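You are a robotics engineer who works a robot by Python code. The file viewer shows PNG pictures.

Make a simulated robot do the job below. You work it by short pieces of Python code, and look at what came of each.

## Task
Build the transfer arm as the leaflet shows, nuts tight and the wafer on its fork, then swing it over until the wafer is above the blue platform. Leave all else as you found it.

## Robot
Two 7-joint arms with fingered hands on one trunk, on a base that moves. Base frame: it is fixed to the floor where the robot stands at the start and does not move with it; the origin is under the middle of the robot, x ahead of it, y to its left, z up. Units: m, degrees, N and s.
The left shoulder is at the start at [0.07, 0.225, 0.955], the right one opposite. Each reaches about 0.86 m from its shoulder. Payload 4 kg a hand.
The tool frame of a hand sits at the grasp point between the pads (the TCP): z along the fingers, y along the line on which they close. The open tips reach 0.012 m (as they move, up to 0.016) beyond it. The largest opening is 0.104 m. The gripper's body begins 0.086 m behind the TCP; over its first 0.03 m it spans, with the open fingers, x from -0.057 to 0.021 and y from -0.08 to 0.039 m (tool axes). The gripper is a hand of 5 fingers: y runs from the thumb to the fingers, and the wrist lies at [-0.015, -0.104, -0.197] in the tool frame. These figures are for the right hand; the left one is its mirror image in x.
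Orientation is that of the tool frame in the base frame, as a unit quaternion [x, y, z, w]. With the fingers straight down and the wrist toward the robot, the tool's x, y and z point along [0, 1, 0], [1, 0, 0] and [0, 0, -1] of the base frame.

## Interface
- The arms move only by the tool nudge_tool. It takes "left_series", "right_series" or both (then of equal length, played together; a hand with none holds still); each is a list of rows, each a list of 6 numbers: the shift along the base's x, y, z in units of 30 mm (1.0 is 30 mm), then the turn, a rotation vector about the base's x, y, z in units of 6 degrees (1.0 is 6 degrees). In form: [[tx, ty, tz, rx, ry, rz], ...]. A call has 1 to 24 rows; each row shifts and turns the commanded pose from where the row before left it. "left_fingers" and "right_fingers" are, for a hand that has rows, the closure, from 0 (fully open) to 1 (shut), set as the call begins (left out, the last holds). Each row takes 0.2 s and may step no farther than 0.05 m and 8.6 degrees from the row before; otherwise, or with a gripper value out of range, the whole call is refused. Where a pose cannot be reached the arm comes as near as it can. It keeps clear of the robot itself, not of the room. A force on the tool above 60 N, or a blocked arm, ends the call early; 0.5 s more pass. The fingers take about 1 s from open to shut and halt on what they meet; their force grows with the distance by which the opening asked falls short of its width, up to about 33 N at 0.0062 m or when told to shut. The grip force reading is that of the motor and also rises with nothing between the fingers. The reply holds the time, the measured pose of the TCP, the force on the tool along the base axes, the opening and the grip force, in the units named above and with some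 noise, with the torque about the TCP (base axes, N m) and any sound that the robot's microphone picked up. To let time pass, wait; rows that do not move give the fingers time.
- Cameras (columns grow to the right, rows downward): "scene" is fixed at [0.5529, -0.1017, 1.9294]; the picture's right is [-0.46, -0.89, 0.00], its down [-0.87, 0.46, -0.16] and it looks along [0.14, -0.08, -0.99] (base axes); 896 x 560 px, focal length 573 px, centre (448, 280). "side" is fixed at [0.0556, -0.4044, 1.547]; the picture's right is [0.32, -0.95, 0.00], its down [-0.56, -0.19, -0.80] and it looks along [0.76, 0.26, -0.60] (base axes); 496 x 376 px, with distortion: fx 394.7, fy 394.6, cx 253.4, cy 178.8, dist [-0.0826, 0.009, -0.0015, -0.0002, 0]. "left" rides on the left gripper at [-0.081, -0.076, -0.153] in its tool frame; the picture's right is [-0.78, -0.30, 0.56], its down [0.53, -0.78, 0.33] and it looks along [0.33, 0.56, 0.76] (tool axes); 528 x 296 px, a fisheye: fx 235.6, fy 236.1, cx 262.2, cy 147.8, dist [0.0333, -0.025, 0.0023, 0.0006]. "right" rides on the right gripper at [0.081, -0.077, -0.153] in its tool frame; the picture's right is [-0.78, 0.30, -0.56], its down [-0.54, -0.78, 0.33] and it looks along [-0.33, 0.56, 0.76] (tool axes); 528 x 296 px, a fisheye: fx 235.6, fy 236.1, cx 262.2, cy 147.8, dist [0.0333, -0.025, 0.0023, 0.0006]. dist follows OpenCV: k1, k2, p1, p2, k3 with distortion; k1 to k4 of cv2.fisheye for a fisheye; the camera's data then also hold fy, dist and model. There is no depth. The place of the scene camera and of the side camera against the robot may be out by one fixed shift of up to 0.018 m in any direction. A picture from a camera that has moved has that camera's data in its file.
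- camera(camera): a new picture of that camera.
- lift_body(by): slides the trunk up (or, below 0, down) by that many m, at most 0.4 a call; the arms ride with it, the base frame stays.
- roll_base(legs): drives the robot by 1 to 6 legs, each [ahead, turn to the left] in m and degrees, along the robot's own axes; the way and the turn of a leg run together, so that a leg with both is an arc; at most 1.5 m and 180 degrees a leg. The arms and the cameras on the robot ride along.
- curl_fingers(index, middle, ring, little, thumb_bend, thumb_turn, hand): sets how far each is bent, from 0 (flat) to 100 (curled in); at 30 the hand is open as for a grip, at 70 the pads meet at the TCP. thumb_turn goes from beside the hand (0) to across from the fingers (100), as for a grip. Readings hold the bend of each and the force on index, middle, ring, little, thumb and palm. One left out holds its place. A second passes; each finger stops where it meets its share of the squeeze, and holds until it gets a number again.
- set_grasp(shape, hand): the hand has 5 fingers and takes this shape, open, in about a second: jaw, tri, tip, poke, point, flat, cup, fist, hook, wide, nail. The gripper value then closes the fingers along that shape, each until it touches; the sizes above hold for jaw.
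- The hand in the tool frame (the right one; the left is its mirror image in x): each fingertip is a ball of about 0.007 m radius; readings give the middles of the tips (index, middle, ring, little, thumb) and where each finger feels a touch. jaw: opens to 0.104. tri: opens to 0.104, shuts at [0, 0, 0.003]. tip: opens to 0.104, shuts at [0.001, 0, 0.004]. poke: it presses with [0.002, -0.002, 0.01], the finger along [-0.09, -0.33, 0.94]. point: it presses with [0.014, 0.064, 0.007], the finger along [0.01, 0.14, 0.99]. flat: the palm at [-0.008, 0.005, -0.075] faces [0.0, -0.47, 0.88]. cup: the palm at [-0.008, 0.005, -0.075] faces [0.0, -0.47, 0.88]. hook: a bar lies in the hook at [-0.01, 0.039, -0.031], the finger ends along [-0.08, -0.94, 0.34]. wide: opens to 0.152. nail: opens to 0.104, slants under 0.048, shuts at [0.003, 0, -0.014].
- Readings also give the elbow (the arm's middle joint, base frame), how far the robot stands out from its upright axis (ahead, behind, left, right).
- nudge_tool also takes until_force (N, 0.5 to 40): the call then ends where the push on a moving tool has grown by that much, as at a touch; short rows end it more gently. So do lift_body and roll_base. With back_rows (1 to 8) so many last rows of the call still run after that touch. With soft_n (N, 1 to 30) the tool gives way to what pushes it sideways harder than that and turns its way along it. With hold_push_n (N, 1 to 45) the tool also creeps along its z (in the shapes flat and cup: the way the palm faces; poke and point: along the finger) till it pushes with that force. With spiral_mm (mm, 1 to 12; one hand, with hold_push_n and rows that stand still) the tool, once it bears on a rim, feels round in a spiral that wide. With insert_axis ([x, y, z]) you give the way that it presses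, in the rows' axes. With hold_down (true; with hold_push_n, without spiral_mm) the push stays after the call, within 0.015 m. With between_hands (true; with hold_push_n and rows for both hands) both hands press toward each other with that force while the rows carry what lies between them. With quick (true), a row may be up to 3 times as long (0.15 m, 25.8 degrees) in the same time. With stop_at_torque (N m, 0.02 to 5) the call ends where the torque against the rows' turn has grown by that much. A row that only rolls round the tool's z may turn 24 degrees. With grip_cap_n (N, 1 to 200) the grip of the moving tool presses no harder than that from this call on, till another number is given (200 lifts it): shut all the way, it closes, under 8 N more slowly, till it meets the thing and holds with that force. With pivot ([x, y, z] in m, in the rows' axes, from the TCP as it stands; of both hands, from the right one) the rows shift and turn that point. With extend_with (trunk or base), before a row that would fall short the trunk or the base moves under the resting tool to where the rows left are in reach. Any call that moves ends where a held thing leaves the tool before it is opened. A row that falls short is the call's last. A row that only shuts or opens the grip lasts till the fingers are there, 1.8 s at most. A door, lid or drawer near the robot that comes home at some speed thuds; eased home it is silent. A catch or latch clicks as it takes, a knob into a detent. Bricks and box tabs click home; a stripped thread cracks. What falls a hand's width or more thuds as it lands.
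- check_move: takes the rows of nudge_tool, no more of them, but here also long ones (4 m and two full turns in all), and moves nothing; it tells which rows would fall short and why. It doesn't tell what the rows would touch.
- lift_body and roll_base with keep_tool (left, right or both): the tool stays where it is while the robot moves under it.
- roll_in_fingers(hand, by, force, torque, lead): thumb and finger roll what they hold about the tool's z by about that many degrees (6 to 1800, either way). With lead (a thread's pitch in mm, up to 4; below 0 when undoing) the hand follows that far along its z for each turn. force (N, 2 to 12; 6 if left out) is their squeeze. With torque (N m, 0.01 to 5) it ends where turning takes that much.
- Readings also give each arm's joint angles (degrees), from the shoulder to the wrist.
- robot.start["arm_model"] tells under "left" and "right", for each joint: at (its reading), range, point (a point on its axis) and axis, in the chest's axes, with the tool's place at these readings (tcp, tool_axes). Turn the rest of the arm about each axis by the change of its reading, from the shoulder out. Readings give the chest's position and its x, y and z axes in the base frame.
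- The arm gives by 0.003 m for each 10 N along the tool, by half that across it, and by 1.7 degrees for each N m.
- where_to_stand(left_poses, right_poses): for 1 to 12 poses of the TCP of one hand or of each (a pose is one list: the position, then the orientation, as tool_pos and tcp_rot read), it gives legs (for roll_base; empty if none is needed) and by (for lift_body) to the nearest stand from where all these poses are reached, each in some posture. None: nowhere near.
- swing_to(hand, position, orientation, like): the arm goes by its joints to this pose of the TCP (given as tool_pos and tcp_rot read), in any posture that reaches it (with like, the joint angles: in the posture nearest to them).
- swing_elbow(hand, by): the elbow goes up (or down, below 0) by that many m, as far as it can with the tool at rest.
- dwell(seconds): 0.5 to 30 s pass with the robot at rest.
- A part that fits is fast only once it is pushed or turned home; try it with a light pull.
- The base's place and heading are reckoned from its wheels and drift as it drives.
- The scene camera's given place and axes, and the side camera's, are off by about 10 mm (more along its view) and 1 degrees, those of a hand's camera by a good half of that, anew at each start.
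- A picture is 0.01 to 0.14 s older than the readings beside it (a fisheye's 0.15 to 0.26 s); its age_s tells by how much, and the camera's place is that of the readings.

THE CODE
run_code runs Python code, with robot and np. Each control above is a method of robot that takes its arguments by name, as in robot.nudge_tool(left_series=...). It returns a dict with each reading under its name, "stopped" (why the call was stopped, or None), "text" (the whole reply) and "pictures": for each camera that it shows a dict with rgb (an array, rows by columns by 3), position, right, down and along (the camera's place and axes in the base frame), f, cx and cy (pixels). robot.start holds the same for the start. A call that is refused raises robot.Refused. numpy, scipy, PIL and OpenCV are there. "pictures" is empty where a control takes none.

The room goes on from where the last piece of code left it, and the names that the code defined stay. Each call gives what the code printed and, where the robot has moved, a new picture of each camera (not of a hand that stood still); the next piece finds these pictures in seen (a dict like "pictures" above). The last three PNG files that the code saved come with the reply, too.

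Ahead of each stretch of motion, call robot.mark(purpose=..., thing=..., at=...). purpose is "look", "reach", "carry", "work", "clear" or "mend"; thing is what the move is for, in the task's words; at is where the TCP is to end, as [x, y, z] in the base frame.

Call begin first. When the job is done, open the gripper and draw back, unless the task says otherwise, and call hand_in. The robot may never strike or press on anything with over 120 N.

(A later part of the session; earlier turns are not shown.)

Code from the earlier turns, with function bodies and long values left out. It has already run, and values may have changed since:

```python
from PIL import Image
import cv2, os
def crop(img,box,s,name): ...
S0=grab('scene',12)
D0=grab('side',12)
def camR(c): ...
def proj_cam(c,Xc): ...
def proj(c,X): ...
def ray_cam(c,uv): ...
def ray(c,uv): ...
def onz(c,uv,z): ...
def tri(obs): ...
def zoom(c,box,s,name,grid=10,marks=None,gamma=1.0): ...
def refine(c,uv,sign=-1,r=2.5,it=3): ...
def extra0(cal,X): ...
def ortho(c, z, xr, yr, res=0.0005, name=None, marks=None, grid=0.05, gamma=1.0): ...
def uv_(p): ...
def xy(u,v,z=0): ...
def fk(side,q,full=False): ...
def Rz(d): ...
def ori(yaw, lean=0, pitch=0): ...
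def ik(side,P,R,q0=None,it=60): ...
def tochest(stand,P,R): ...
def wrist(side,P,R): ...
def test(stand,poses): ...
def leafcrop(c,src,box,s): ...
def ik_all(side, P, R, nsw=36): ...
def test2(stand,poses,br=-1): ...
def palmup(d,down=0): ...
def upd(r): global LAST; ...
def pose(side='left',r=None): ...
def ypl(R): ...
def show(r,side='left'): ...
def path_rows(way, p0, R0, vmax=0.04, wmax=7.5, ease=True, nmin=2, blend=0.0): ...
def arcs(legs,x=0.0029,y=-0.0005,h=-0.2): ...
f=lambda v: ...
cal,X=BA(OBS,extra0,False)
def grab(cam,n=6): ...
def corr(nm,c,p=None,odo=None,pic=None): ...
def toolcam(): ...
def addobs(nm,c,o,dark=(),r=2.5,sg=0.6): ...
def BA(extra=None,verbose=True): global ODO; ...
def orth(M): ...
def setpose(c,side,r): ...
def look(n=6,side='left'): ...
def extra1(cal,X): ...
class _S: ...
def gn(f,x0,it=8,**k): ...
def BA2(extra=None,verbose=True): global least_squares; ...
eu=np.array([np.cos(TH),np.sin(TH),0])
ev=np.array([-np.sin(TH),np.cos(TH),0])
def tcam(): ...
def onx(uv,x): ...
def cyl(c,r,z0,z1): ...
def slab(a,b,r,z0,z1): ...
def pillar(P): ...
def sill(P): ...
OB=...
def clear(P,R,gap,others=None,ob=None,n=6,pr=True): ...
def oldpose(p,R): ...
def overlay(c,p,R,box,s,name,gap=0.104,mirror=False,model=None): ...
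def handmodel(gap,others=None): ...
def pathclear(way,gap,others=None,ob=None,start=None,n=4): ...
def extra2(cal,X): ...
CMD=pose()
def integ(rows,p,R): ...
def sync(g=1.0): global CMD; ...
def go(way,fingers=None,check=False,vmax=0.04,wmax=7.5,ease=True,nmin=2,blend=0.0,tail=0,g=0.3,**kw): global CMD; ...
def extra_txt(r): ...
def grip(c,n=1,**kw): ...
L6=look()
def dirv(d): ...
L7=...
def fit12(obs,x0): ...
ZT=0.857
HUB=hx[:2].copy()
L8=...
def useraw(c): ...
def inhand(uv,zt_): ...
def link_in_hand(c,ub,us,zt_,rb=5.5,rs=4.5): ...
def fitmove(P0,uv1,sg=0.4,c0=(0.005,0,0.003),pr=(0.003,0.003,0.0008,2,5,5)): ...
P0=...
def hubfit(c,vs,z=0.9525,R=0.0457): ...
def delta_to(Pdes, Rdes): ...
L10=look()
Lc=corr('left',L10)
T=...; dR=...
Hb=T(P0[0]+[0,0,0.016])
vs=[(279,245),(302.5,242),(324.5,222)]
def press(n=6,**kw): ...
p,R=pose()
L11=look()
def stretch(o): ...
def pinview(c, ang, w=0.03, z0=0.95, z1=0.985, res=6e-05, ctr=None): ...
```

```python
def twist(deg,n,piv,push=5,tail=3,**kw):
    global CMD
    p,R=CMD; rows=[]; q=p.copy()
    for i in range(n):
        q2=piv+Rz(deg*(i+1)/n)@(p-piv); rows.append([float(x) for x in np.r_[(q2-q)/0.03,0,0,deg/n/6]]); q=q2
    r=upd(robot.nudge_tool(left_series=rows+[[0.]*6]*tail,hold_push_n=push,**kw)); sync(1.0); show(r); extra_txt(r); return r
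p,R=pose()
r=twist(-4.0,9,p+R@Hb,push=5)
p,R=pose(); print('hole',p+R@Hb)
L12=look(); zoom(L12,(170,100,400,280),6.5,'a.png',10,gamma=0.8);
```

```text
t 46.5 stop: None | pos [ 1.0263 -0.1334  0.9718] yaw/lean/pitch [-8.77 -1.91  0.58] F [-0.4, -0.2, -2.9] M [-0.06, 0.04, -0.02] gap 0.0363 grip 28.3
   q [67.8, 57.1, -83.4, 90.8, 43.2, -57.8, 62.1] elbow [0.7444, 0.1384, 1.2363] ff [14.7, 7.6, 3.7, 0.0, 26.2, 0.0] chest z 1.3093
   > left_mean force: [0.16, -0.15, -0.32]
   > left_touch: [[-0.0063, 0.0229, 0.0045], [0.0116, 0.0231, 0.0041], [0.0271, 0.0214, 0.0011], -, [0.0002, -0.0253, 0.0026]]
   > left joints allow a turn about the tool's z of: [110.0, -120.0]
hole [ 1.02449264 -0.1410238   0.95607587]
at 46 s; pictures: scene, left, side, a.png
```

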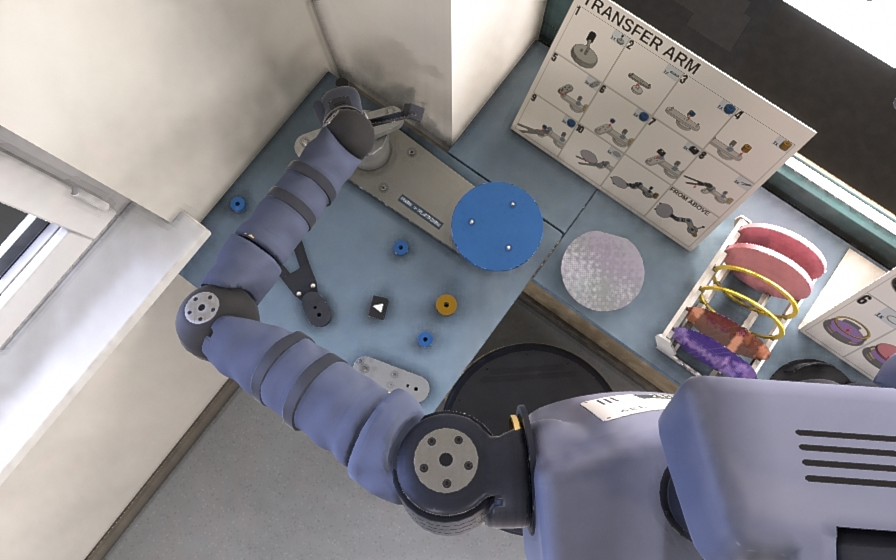

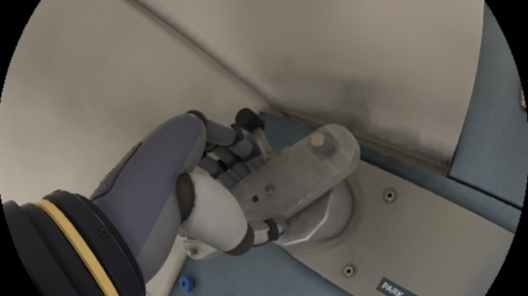

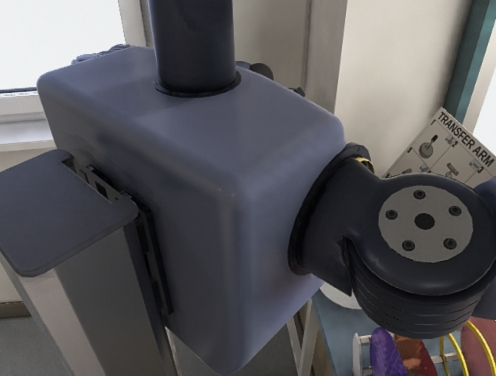

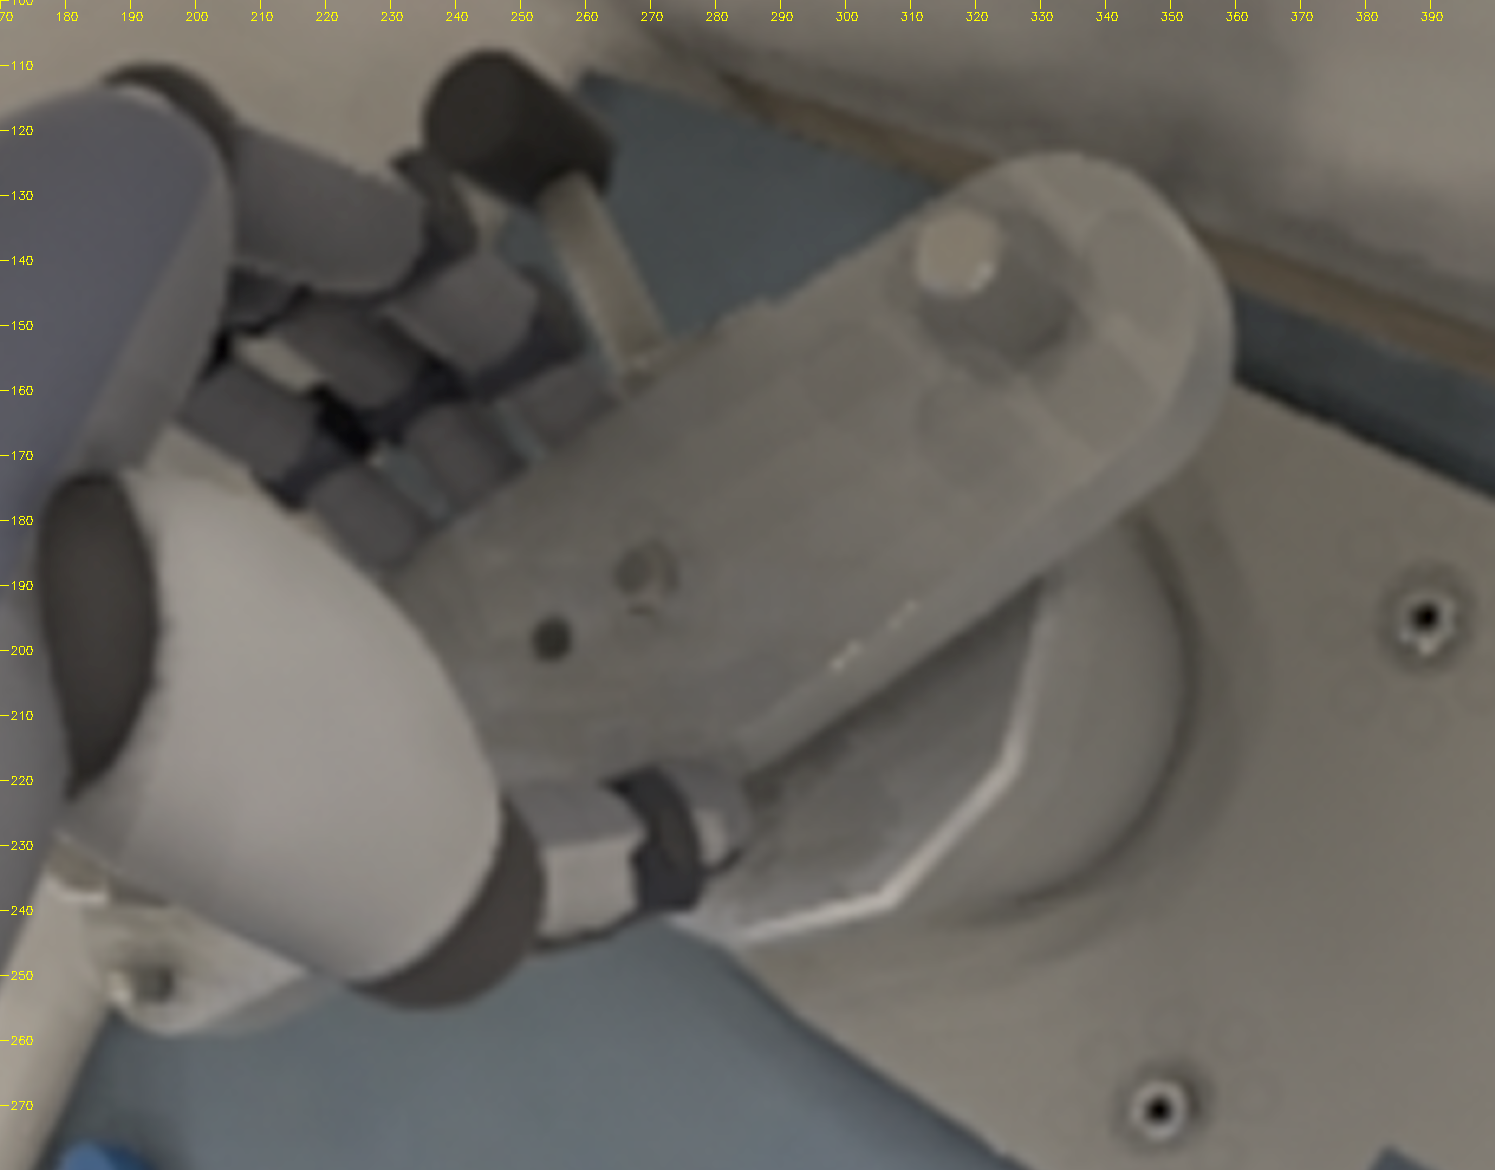

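```python
r=go([(CMD[0]-[0,0,0.009],CMD[1])],vmax=0.002,ease=False,until_force=9,g=0)
p,R=pose(); print('hole',p+R@Hb)
L13=look(); zoom(L13,(170,100,400,280),6.5,'a.png',10,gamma=0.8);
```

```text
t 47.8 stop: None | pos [ 1.0266 -0.1341  0.9664] yaw/lean/pitch [-8.93 -1.93  0.74] F [3.7, 0.5, 2.5] M [0.04, 0.09, -0.01] gap 0.0365 grip 28.1
   q [67.1, 56.8, -83.4, 90.3, 42.6, -57.2, 62.4] elbow [0.7436, 0.1348, 1.238] ff [15.9, 8.6, 4.6, 0.0, 25.7, 0.0] chest z 1.3093
   meas-cmd mm [ 0.3 -0.7  3.6] deg [-0.01 -0.16 -0.16]
   > left_touch: [[-0.0057, 0.0233, 0.0033], [0.0107, 0.023, 0.0039], [0.0268, 0.0227, 0.0016], -, [0.0, -0.0247, 0.0027]]
   > left joints allow a turn about the tool's z of: [110.0, -120.0]
hole [ 1.02481441 -0.14172177  0.95067239]
at 48 s; pictures: scene, left, side, a.png
```

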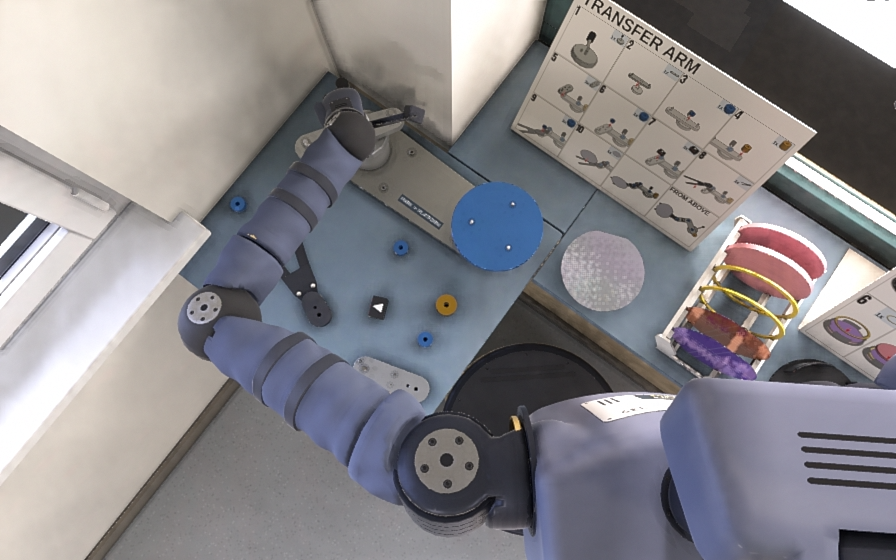

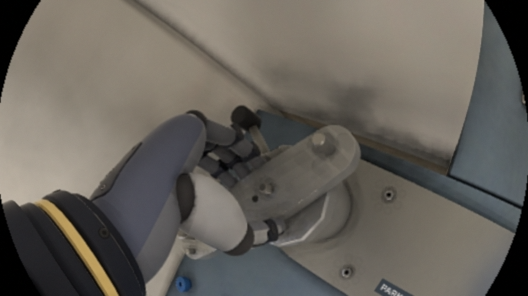

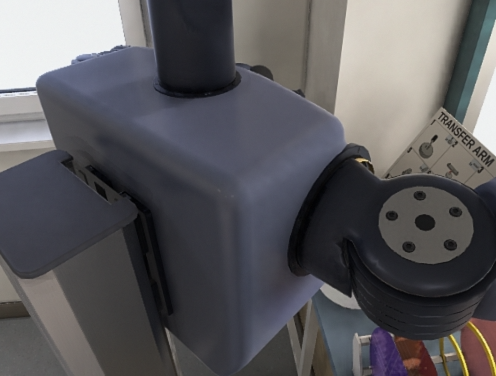

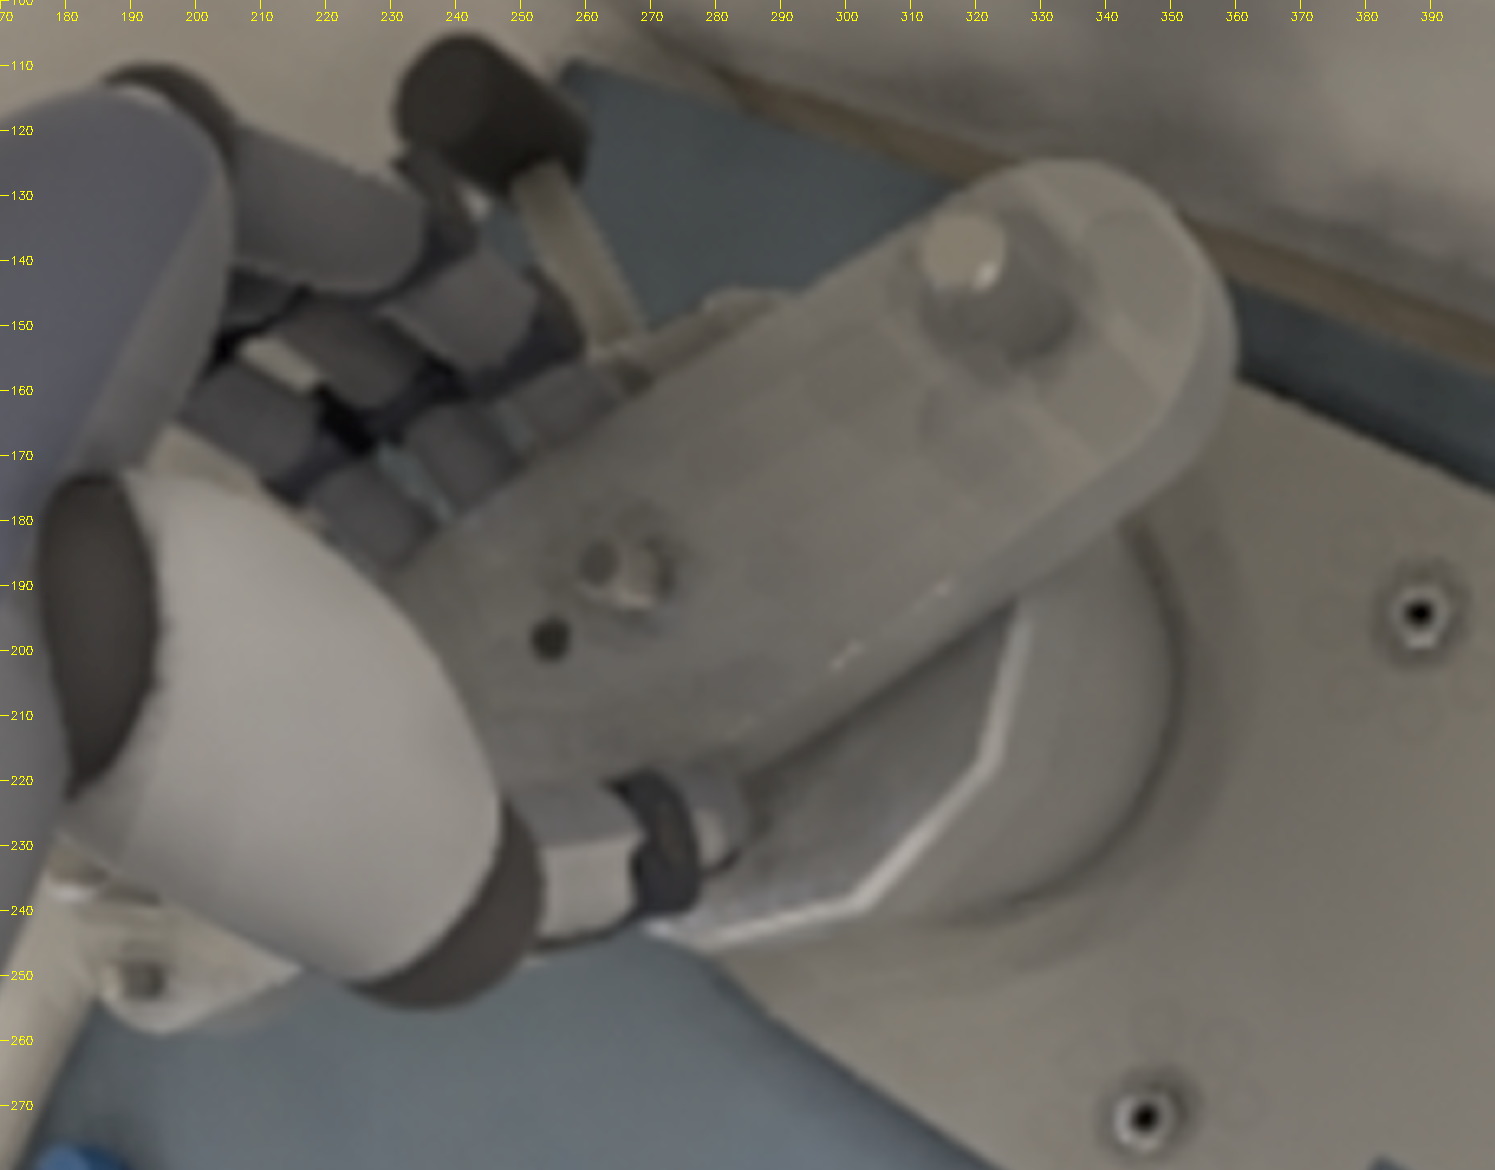

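```python
p,R=pose(); L1DIR=float(ypl(R)[0]+90+1.0-0.17); HUB=np.array([1.0246,-0.1418]); ZH=0.9515; print('L1 dir',L1DIR)
E1=HUB+0.1025*dirv(L1DIR)[:2]; WP=HUB-0.057*dirv(L1DIR)[:2]
OB.update({'L1':slab(WP,E1,0.024,ZH,ZH+0.016),'L1stud':cyl(E1,0.005,ZH,ZH+0.04),'L1pin':cyl(WP,0.005,ZH,ZH+0.039)})
way=[(CMD[0]+[0,0,0.05],ori(-8)),((1.0,-0.02,1.03),ori(20)),((0.985,0.085,0.985),ori(60))]
pathclear(way,0.06)
robot.mark(purpose="clear",thing="long link",at=(CMD[0]+[0,0,0.05]).tolist())
grip(0.42); sync(0.5)
robot.mark(purpose="reach",thing="blue nut",at=[X['nC'][0],X['nC'][1],0.871])
r=go(way,blend=0.8)
r=upd(robot.set_grasp(shape='tip',hand='left')); show(r); print(r['left_fingertips'],r['left_bend'])
L14=look(); Lc=corr('left',L14)
zoom(L14,(130,0,528,296),3.8,'a.png',20,marks=proj(Lc,[X['nC'],X['f1'],X['f2'],X['fc'],X['knob'],[*HUB,0.976],[*E1,0.99]]),gamma=0.7);
```

```text
L1 dir 81.89999999999999
[(5.8, 'L1', 'thtip', [1.027, -0.134, 0.976]), (11.4, 'hub', 'thtip', [1.027, -0.134, 0.976]), (20.5, 'lever', 'idxtip', [1.027, -0.134, 0.976]), (21.1, 'L1stud', 'midtip', [1.01, -0.063, 1.023])]
t 49.9 stop: None | pos [ 1.0265 -0.1338  0.9667] yaw/lean/pitch [-8.77 -1.99  0.5 ] F [-0.1, 0.1, 0.5] M [-0.02, -0.03, -0.03] gap 0.0607 grip 0.2
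   q [67.2, 56.7, -83.3, 90.3, 42.8, -57.4, 62.2] elbow [0.7436, 0.1348, 1.238] ff [0.0, 0.1, 0.0, 0.0, 0.0, 0.0] chest z 1.3093
   tips [[-0.0055, 0.037, 0.0036], [0.0107, 0.0373, 0.0032], [0.0275, 0.0379, 0.0005], [0.0423, 0.0386, -0.0125], [-0.0004, -0.0389, 0.0027]]
   > left_mean force: [-0.06, 0.16, -0.34]
   > left joints allow a turn about the tool's z of: [110.0, -120.0]
t 52.6 stop: None | pos [0.9859 0.0862 0.9855] yaw/lean/pitch [ 6.02e+01  2.50e-01 -5.00e-02] F [-0.7, 0.6, -0.8] M [0.02, 0.01, -0.02] gap 0.0607 grip 0.0
   q [62.3, 71.6, -77.6, 93.2, 45.0, -88.3, 110.6] elbow [0.6955, 0.2037, 1.259] ff [0.1, 0.0, 0.1, 0.1, 0.0, 0.0] chest z 1.3113
   meas-cmd mm [0.9 1.2 0.5] deg [-0.17 -0.19  0.2 ]
   > left joints allow a turn about the tool's z of: [80.0, -100.0]
t 53.5 stop: None | pos [0.9859 0.0861 0.9856] yaw/lean/pitch [60.2   0.14 -0.08] F [-0.4, 1.0, 0.7] M [0.0, -0.01, -0.01] gap 0.0921 grip 0.0
   q [62.3, 71.6, -77.7, 93.3, 45.0, -88.3, 110.5] elbow [0.6955, 0.2037, 1.259] ff [0.0, 0.1, 0.0, 0.0, 0.1, 0.1] chest z 1.3113
[[0.0009, 0.0575, 0.0017], [0.0095, -0.0035, -0.043], [0.025, -0.0062, -0.0524], [0.0357, -0.0087, -0.0585], [-0.0004, -0.0593, 0.0017]] [32.0, 90.0, 93.0, 94.0, 33.0, 97.0]
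at 56 s; pictures: scene, left, side, a.png
```

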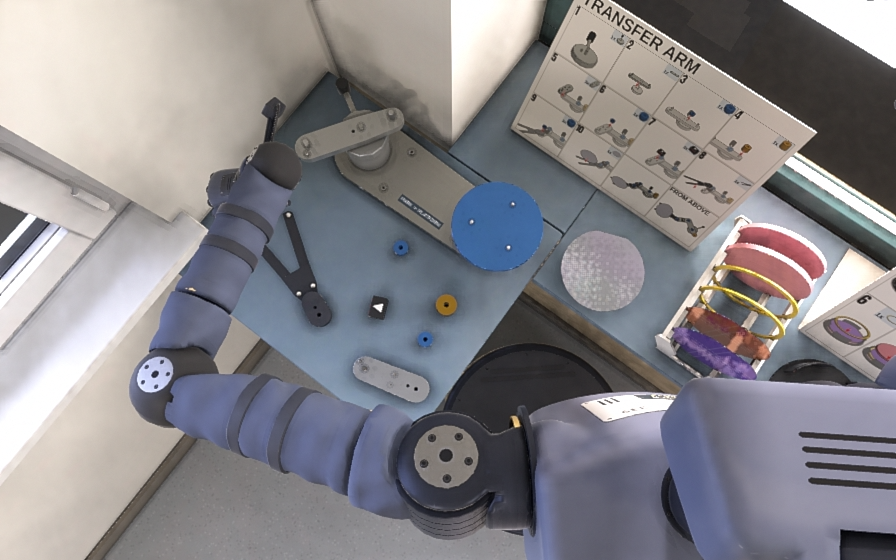

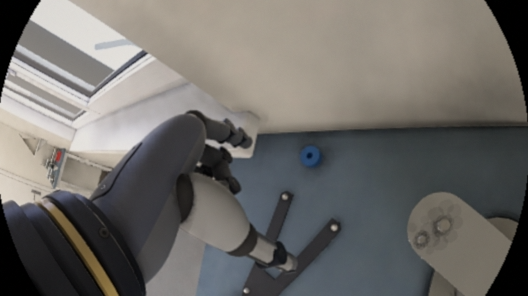

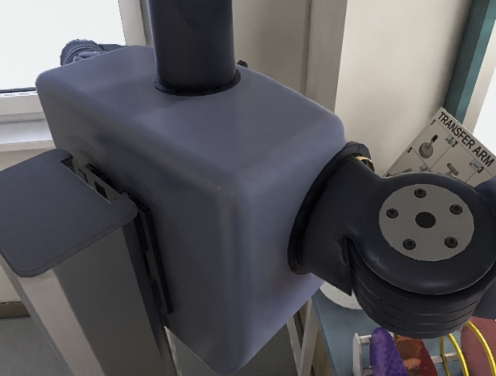

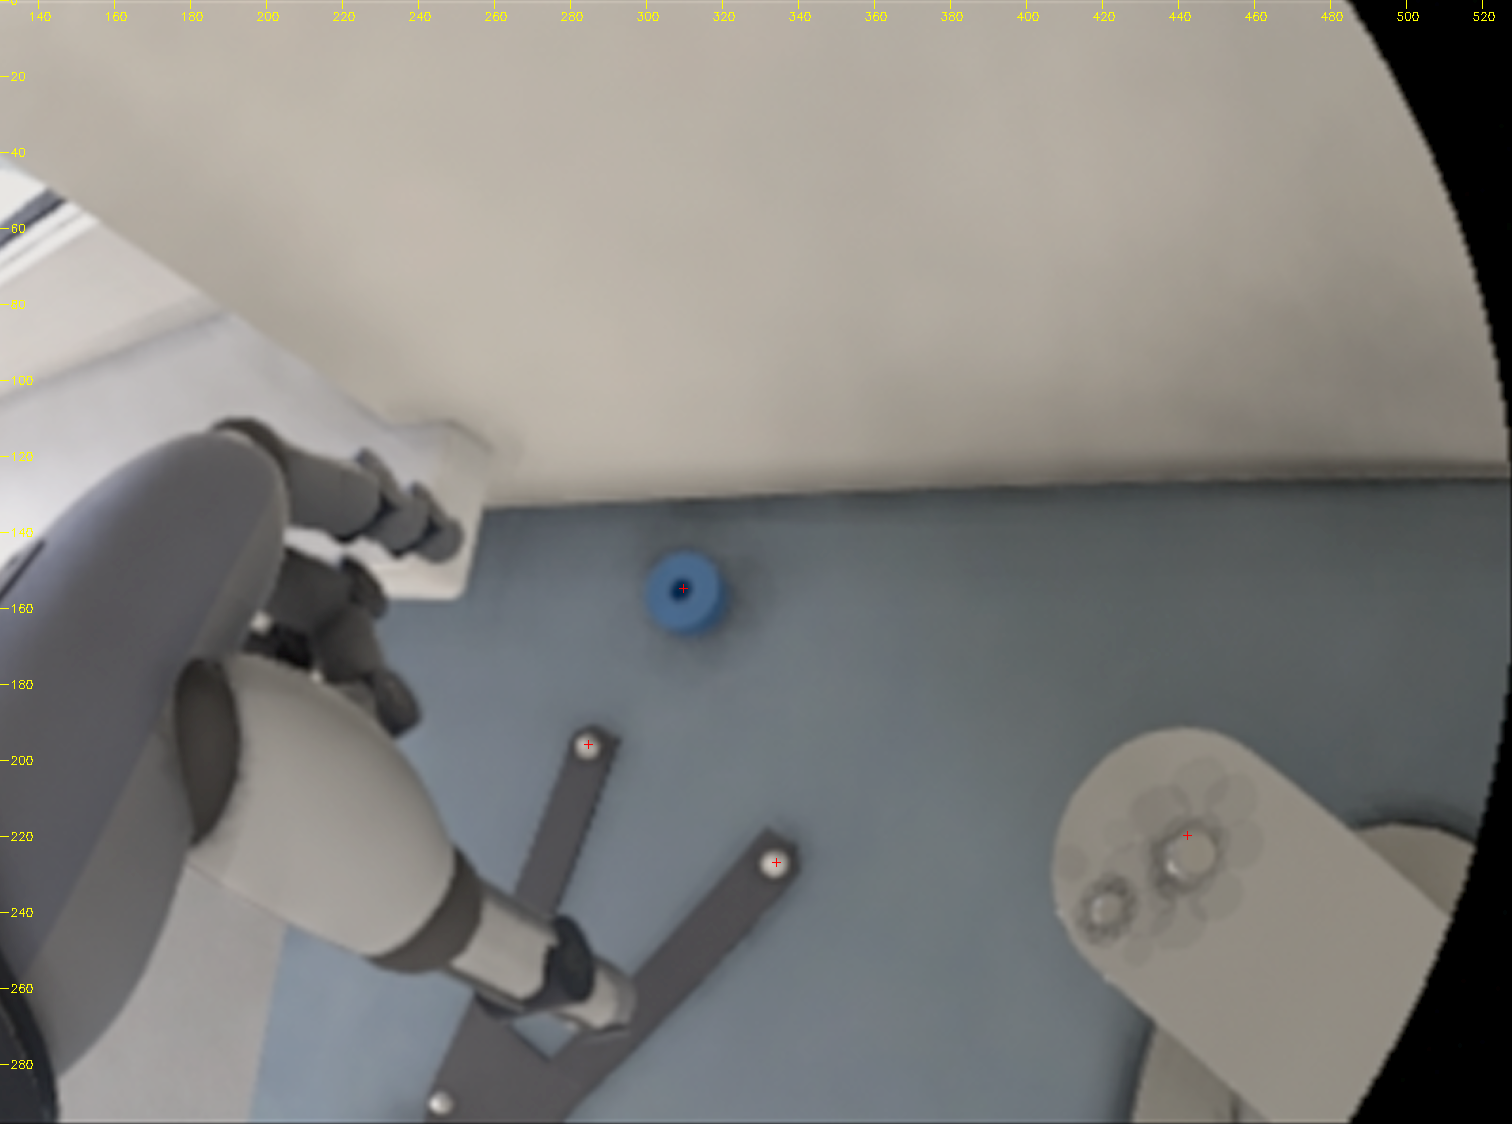

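```python
addobs('left',L14,dict(nC=(309.3,155.2)),r=3.5); addobs('left',L14,dict(f1=(284.6,196.2),f2=(333.8,227),f3=(246,290.2)),sg=0.5)
S4=grab('scene',6); S=corr('scene',S0); D=corr('side',D0); Lc=corr('left',L14)
a=zoom(S0,(165,195,245,255),9,None,10); b=zoom(D0,(140,100,220,160),9,None,10); c=zoom(L14,(215,100,295,160),9,None,10); d=zoom(L6,(190,0,270,60),9,None,10)
Image.fromarray(np.vstack([np.hstack([a,b]),np.hstack([c,d])])).save('a.png')
zoom(L14,(400,185,480,265),12,'b.png',10); zoom(S4,(290,95,410,175),10,'c.png',10);
```

```text
at 60 s; pictures: a.png, b.png, c.png
```

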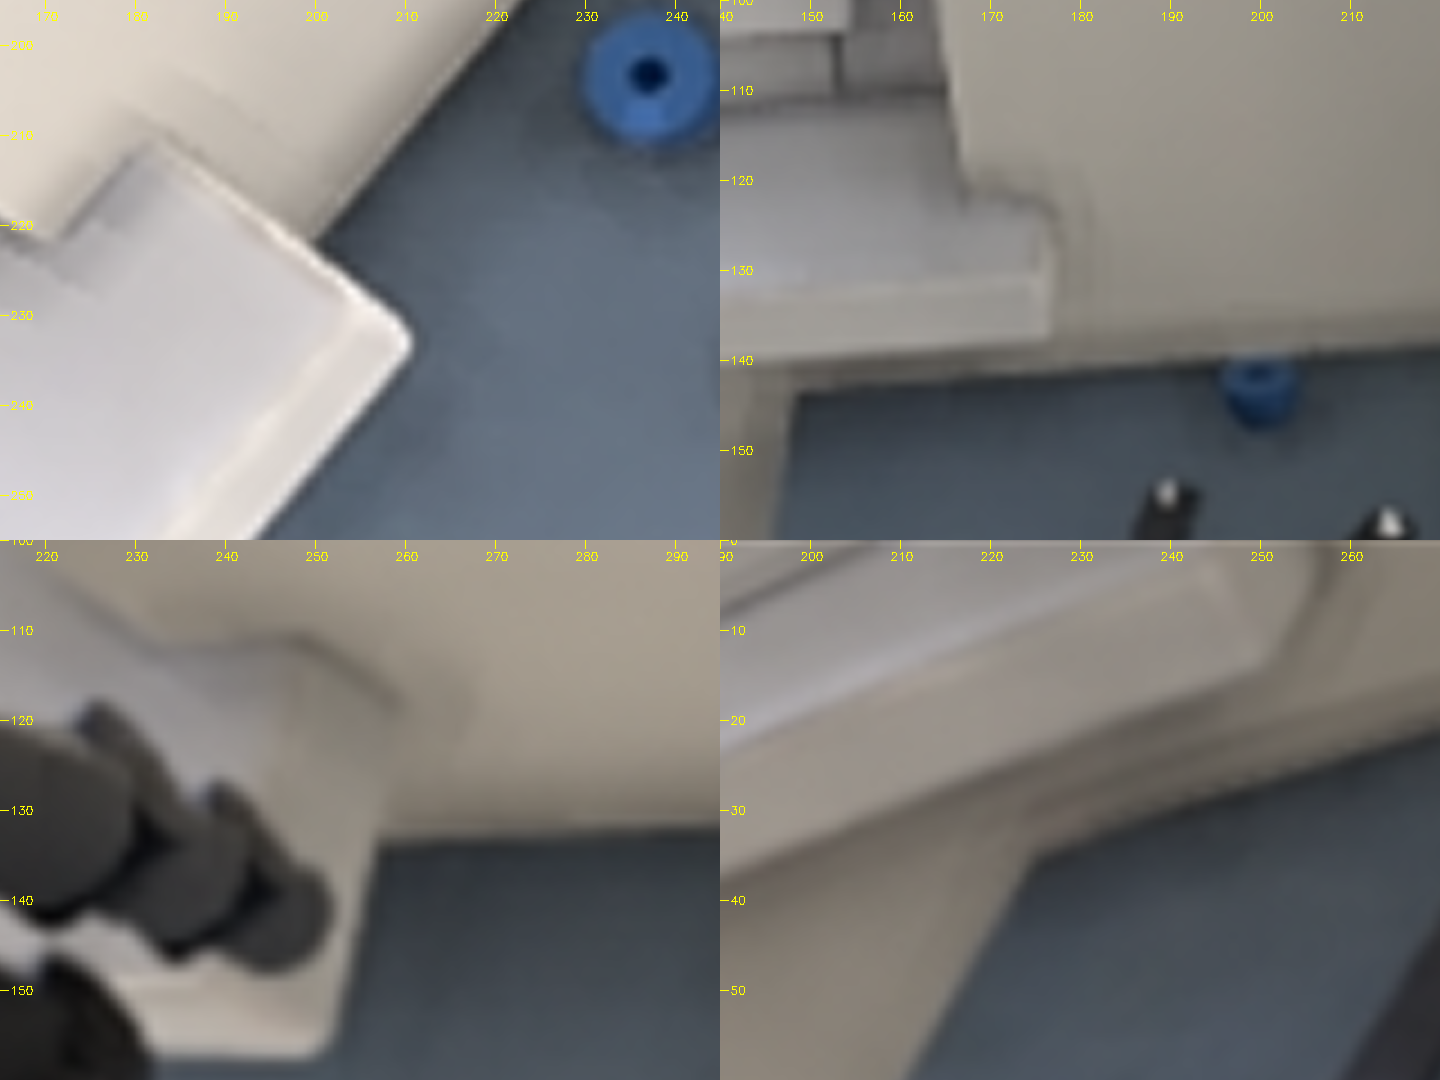

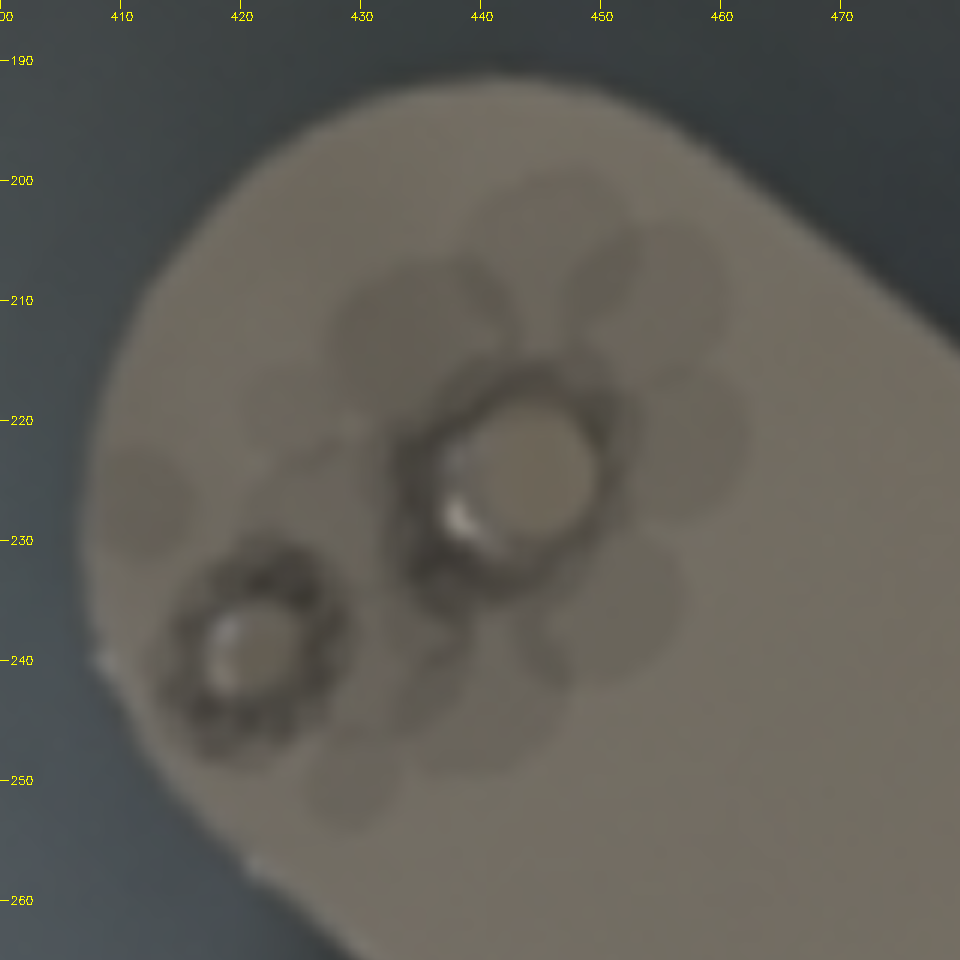

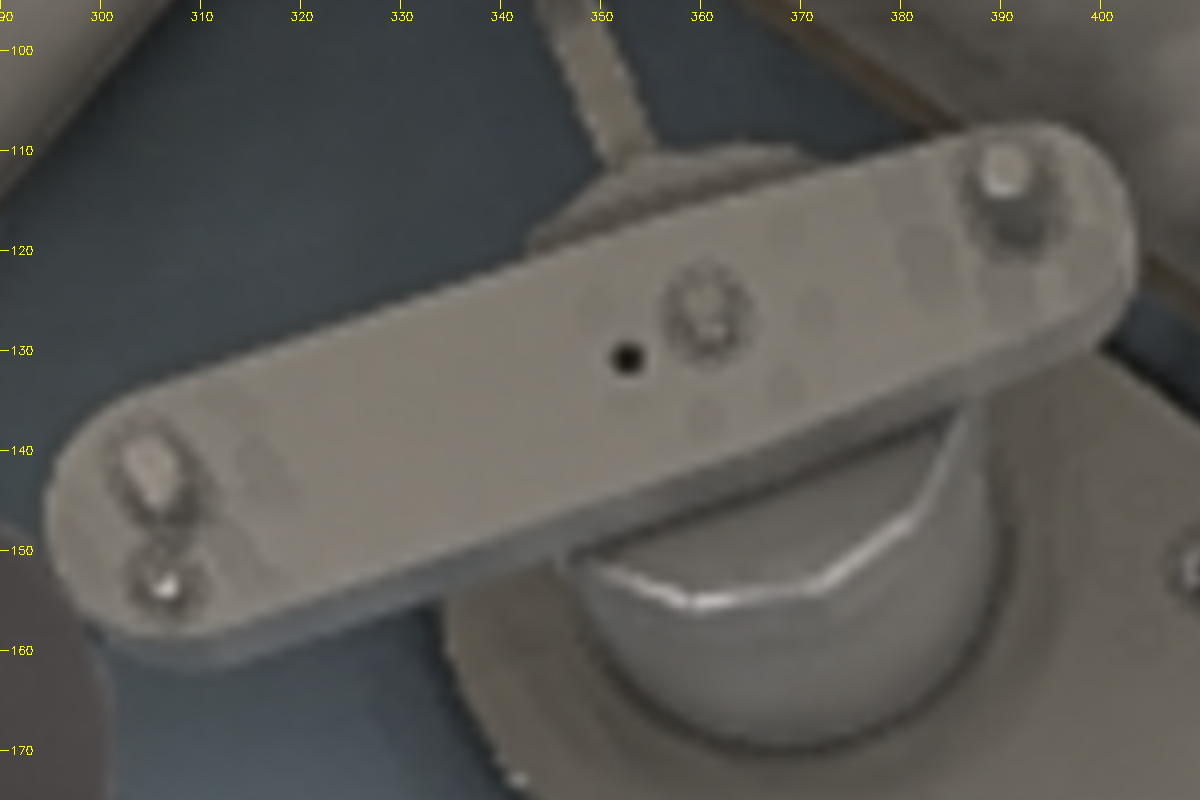

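```python
L6c=corr('left',L6)
for n,ob in[('sill front bottom',[(S,(211,233)),(D,(176.7,137.5)),(Lc,(251.5,157.3)),(L6c,(251,13.5))]),('sill-wall top',[(S,(182.3,210.5)),(D,(177,122.7)),(Lc,(248.5,110.7))]),('reveal',[(S,(171.3,222)),(D,(167,122)),(Lc,(232.5,112.3))])]:
    q,e=tri(ob); print(n,np.round(q,4),uv_(q),e)
print([round(onz(Lc,q,ZT)@eu,4) for q in[(260,133.5),(330,130),(420,127)]], 'nut',onz(Lc,(309.3,155.2),0.874),onz(Lc,(309.3,155.2),0.874)@eu)
ZL1=ZH+0.016
st=onz(Lc,(444.6,224.3),ZL1+0.024); dw=onz(Lc,(421.9,238.9),ZL1+0.009); print('far stud',st,'dowel',dw,np.linalg.norm((dw-st)[:2]),np.degrees(np.arctan2(*(dw-st)[1::-1])))
print('scene: stud top',onz(S,(304.6,140.8),ZL1+0.024),'dowel',onz(S,(306,152.5),ZL1+0.009),'hub stud',onz(S,(360.3,125),ZH+0.025),'small hole',onz(S,refine(S4,(352.7,130.8)),ZL1),'rear',onz(S,(390.4,112),ZL1+0.022))
```

```text
sill front bottom [0.9998 0.1887 0.9031] [ 0.981 -0.27 ] [array([ 0.7, -0.4]), array([-0.2, -0. ]), array([ 0.1, -0.5]), array([-0.4,  0.2])]
sill-wall top [1.0514 0.2127 0.928 ] [ 1.038 -0.272] [array([0.5, 0.1]), array([-0.7, -0.7]), array([1.6, 0.6])]
reveal [1.0387 0.2392 0.9312] [ 1.038 -0.242] [array([-0.1,  0.6]), array([ 0.2, -0.2]), array([0.4, 0. ])]
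[np.float64(1.036), np.float64(1.0361), np.float64(1.0359)] nut [1.04258601 0.12984177 0.874     ] 0.9933934696475337
far stud [ 1.03719587 -0.04286518  0.9915    ] dowel [ 1.02332803 -0.03580872  0.9765    ] 0.01555990432228104 153.0313672016531
scene: stud top [ 1.03772602 -0.04336371  0.9915    ] dowel [ 1.02448155 -0.03574416  0.9765    ] hub stud [ 1.02652258 -0.14330078  0.9765    ] small hole [ 1.02711602 -0.12706458  0.9675    ] rear [ 1.01734232 -0.20009054  0.9895    ]
at 60 s; pictures: none, as the robot has not moved
```

```python
UW=1.038
def sill(P):
    d=np.array([0.98-P@eu,-0.271-P@ev,P[2]-0.931]); return np.linalg.norm(np.maximum(d,0))+min(d.max(),0)
OB['sill']=sill
HUB=np.array([1.0252,-0.1424]); E1=np.array([1.0372,-0.0425]); WP=np.array([1.0168,-0.1995])
OB.update({'L1':slab(WP,E1,0.024,ZH,ZH+0.016),'L1stud':cyl(E1,0.005,ZH,ZH+0.04),'L1pin':cyl(WP,0.005,ZH,ZH+0.039)})
_hm=handmodel
def handmodel(gap,others=None):
    if others!='tip': return _hm(gap,others)
    m=[(n,(np.array(c)+([0.006,0,0] if n in('idxtip','idxDIP') else [0.003,0,0] if n=='idxPIP' else 0)),r) for n,c,r in _hm(gap,-1)]
    return m+[('midPIP',(0.01,0.024,-0.03),0.011),('ringPIP',(0.027,0.02,-0.036),0.011),('litPIP',(0.041,0.012,-0.045),0.01),('midDIP',(0.01,0.0,-0.028),0.009)]
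GN=np.array([1.0428,0.1298,0.872]); Rn=ori(78)
way=[(GN+[-0.008,-0.004,0.045],Rn),(GN+[0,0,0.02],Rn)]
pathclear(way+[(GN,Rn)],0.04,'tip')
r=go(way,fingers=0.615,vmax=0.025,blend=0.5,tail=2); print(r['left_fingertips'])
L15=look(4); Lc=corr('left',L15); u=refine(L15,proj(Lc,X['nC'])[0],-1,5); print(u,onz(Lc,u,0.874))
p,R=pose(); overlay(Lc,p,R,(170,100,370,290),6,'b.png',model=[m for m in handmodel(0.04,'tip') if m[0][:3] in('idx','mid','rin','tht')]);
```

```text
[(4.0, 'table', 'idxtip', [1.043, 0.13, 0.872]), (6.1, 'wall', 'idxPIP', [1.043, 0.13, 0.892]), (22.1, 'sill', 'litMCP', [1.043, 0.13, 0.872]), (66.4, 'L1', 'cuff', [1.043, 0.13, 0.872])]
t 64.1 stop: None | pos [1.043  0.1324 0.893 ] yaw/lean/pitch [ 7.818e+01 -1.100e-01 -1.000e-02] F [-0.5, 0.0, -0.7] M [0.03, 0.03, -0.02] gap 0.0407 grip 0.0
   q [59.2, 55.2, -79.5, 56.4, 47.1, -79.8, 113.0] elbow [0.7394, 0.1337, 1.2082] ff [0.0, 0.0, 0.0, 0.0, 0.0, 0.1] chest z 1.3086
   meas-cmd mm [0.2 2.6 1. ] deg [0.01 0.11 0.18]
   > left_mean force: [0.1, -0.07, -0.31]
   > left joints allow a turn about the tool's z of: [80.0, -30.0]
[[0.0005, 0.0275, 0.0041], [0.0094, -0.004, -0.0467], [0.0249, -0.0073, -0.0546], [0.0361, -0.0073, -0.0617], [-0.0002, -0.0274, 0.0024]]
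[274.29179646 198.97457161] [1.04308509 0.13028759 0.874     ]
at 64 s; pictures: scene, left, side, b.png
```

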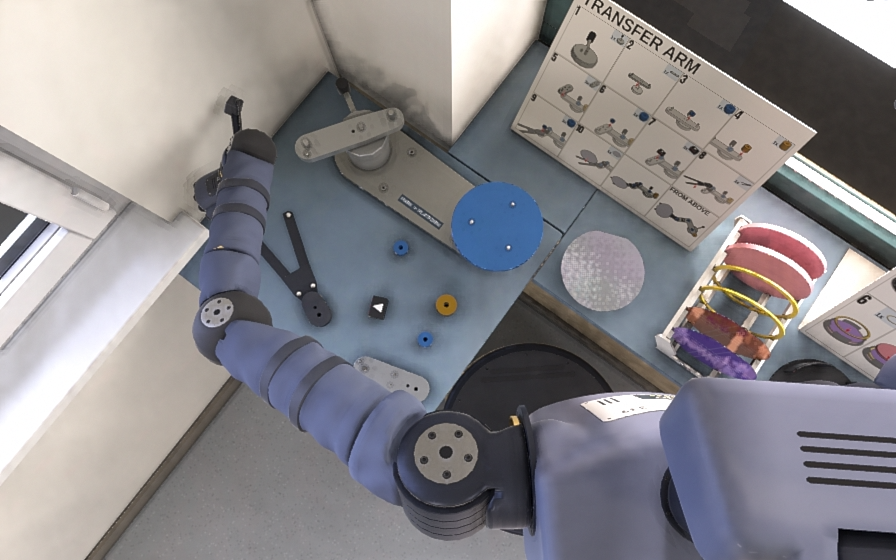

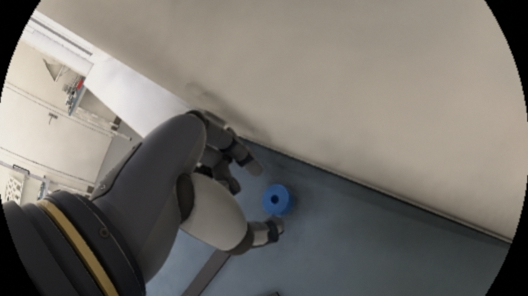

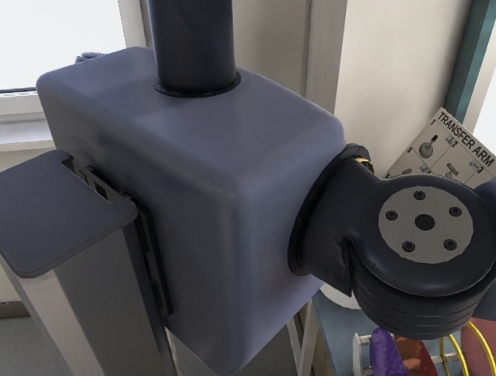

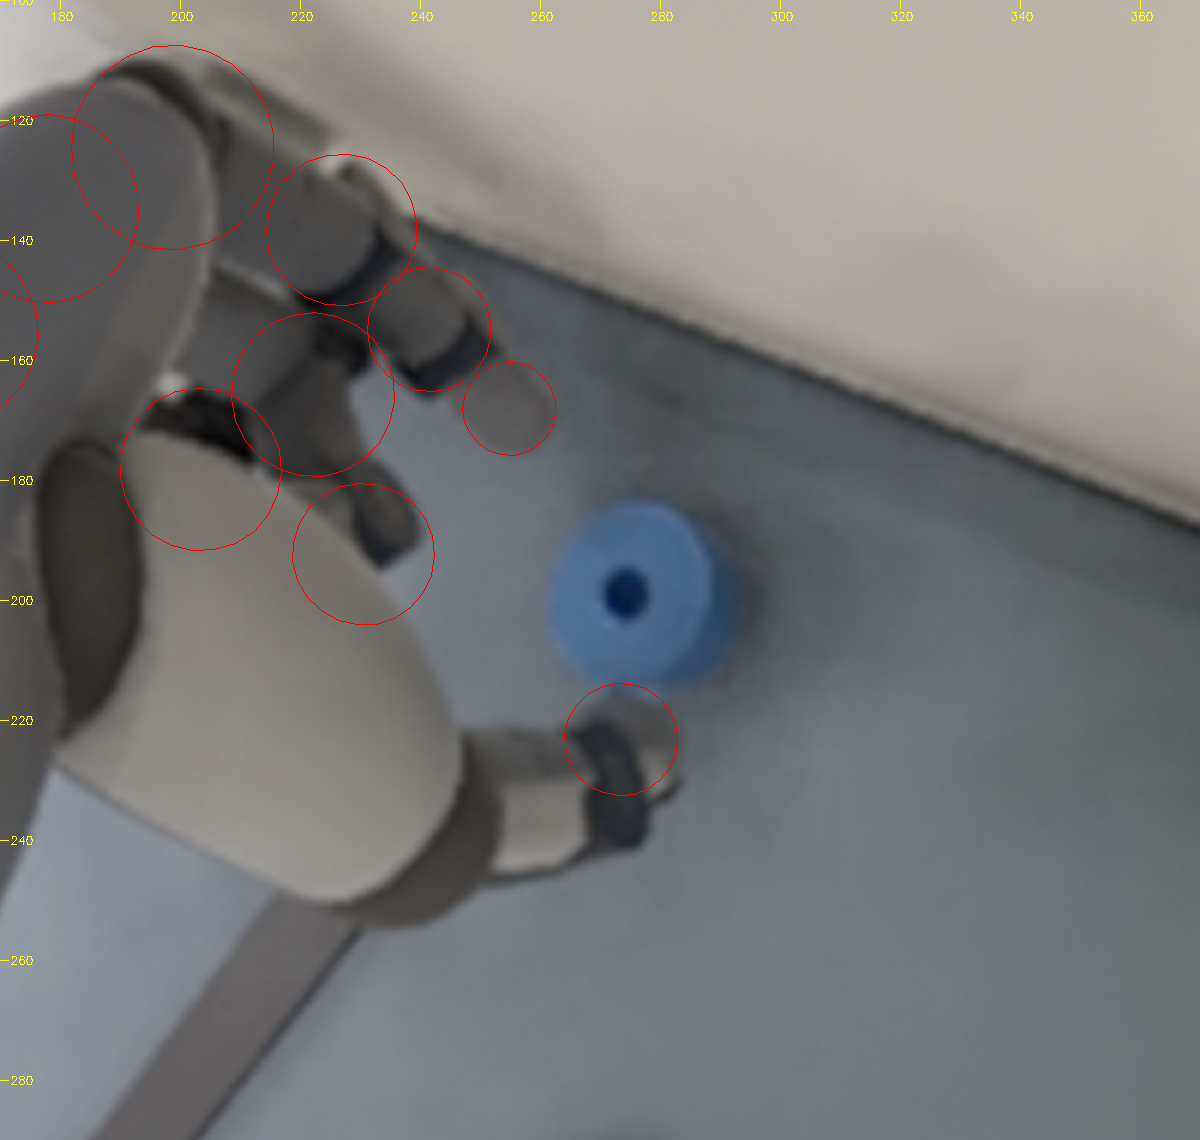

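```python
sync(0.4)
GN=np.array([1.043,0.1301,0.872])
r=go([(GN,Rn)],vmax=0.007,ease=False,tail=1,until_force=3)
if not r['stopped']:
    r=grip(1.0,grip_cap_n=8)
    L16=look(4); u=refine(L16,(260,190),-1,6); p,R=pose(); print(u,inhand(u,p[2]-0.874))
    zoom(L16,(210,140,320,250),10,'a.png',10)
```

```text
t 65.7 stop: None | pos [1.0417 0.1308 0.8711] yaw/lean/pitch [ 7.818e+01 -1.100e-01 -1.000e-02] F [0.3, 0.5, -0.8] M [-0.03, -0.04, 0.04] gap 0.0407 grip 0.1
   q [57.4, 53.0, -79.4, 53.3, 46.6, -77.6, 113.7] elbow [0.7402, 0.1221, 1.1964] ff [0.1, 0.1, 0.1, 0.0, 0.0, 0.1] chest z 1.3086
   meas-cmd mm [-1.3  0.7 -0.9] deg [0.01 0.11 0.18]
   > left joints allow a turn about the tool's z of: [80.0, -30.0]
t 67.0 stop: None | pos [1.0419 0.1307 0.8711] yaw/lean/pitch [ 7.818e+01 -1.100e-01 -1.000e-02] F [-0.5, 0.2, 0.0] M [-0.03, 0.02, -0.02] gap 0.026 grip 8.0
   q [57.4, 53.0, -79.4, 53.3, 46.6, -77.6, 113.7] elbow [0.7402, 0.1221, 1.1964] ff [4.8, 0.0, 0.0, 0.1, 4.9, 0.1] chest z 1.3086
   tips [[-0.0008, 0.0188, 0.0047], [0.0084, -0.0043, -0.0494], [0.025, -0.0068, -0.0569], [0.0367, -0.0076, -0.0635], [-0.0003, -0.0191, 0.003]]
   > left_mean force: [0.11, 0.04, -0.32]
   > left_touch: [[-0.0016, 0.0136, 0.0043], -, -, -, [-0.0001, -0.0141, 0.0029]]
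   > left joints allow a turn about the tool's z of: [80.0, -30.0]
[259.63667832 191.3516248 ] [-0.00064132  0.00094167 -0.0029    ]
at 67 s; pictures: scene, left, side, a.png
```

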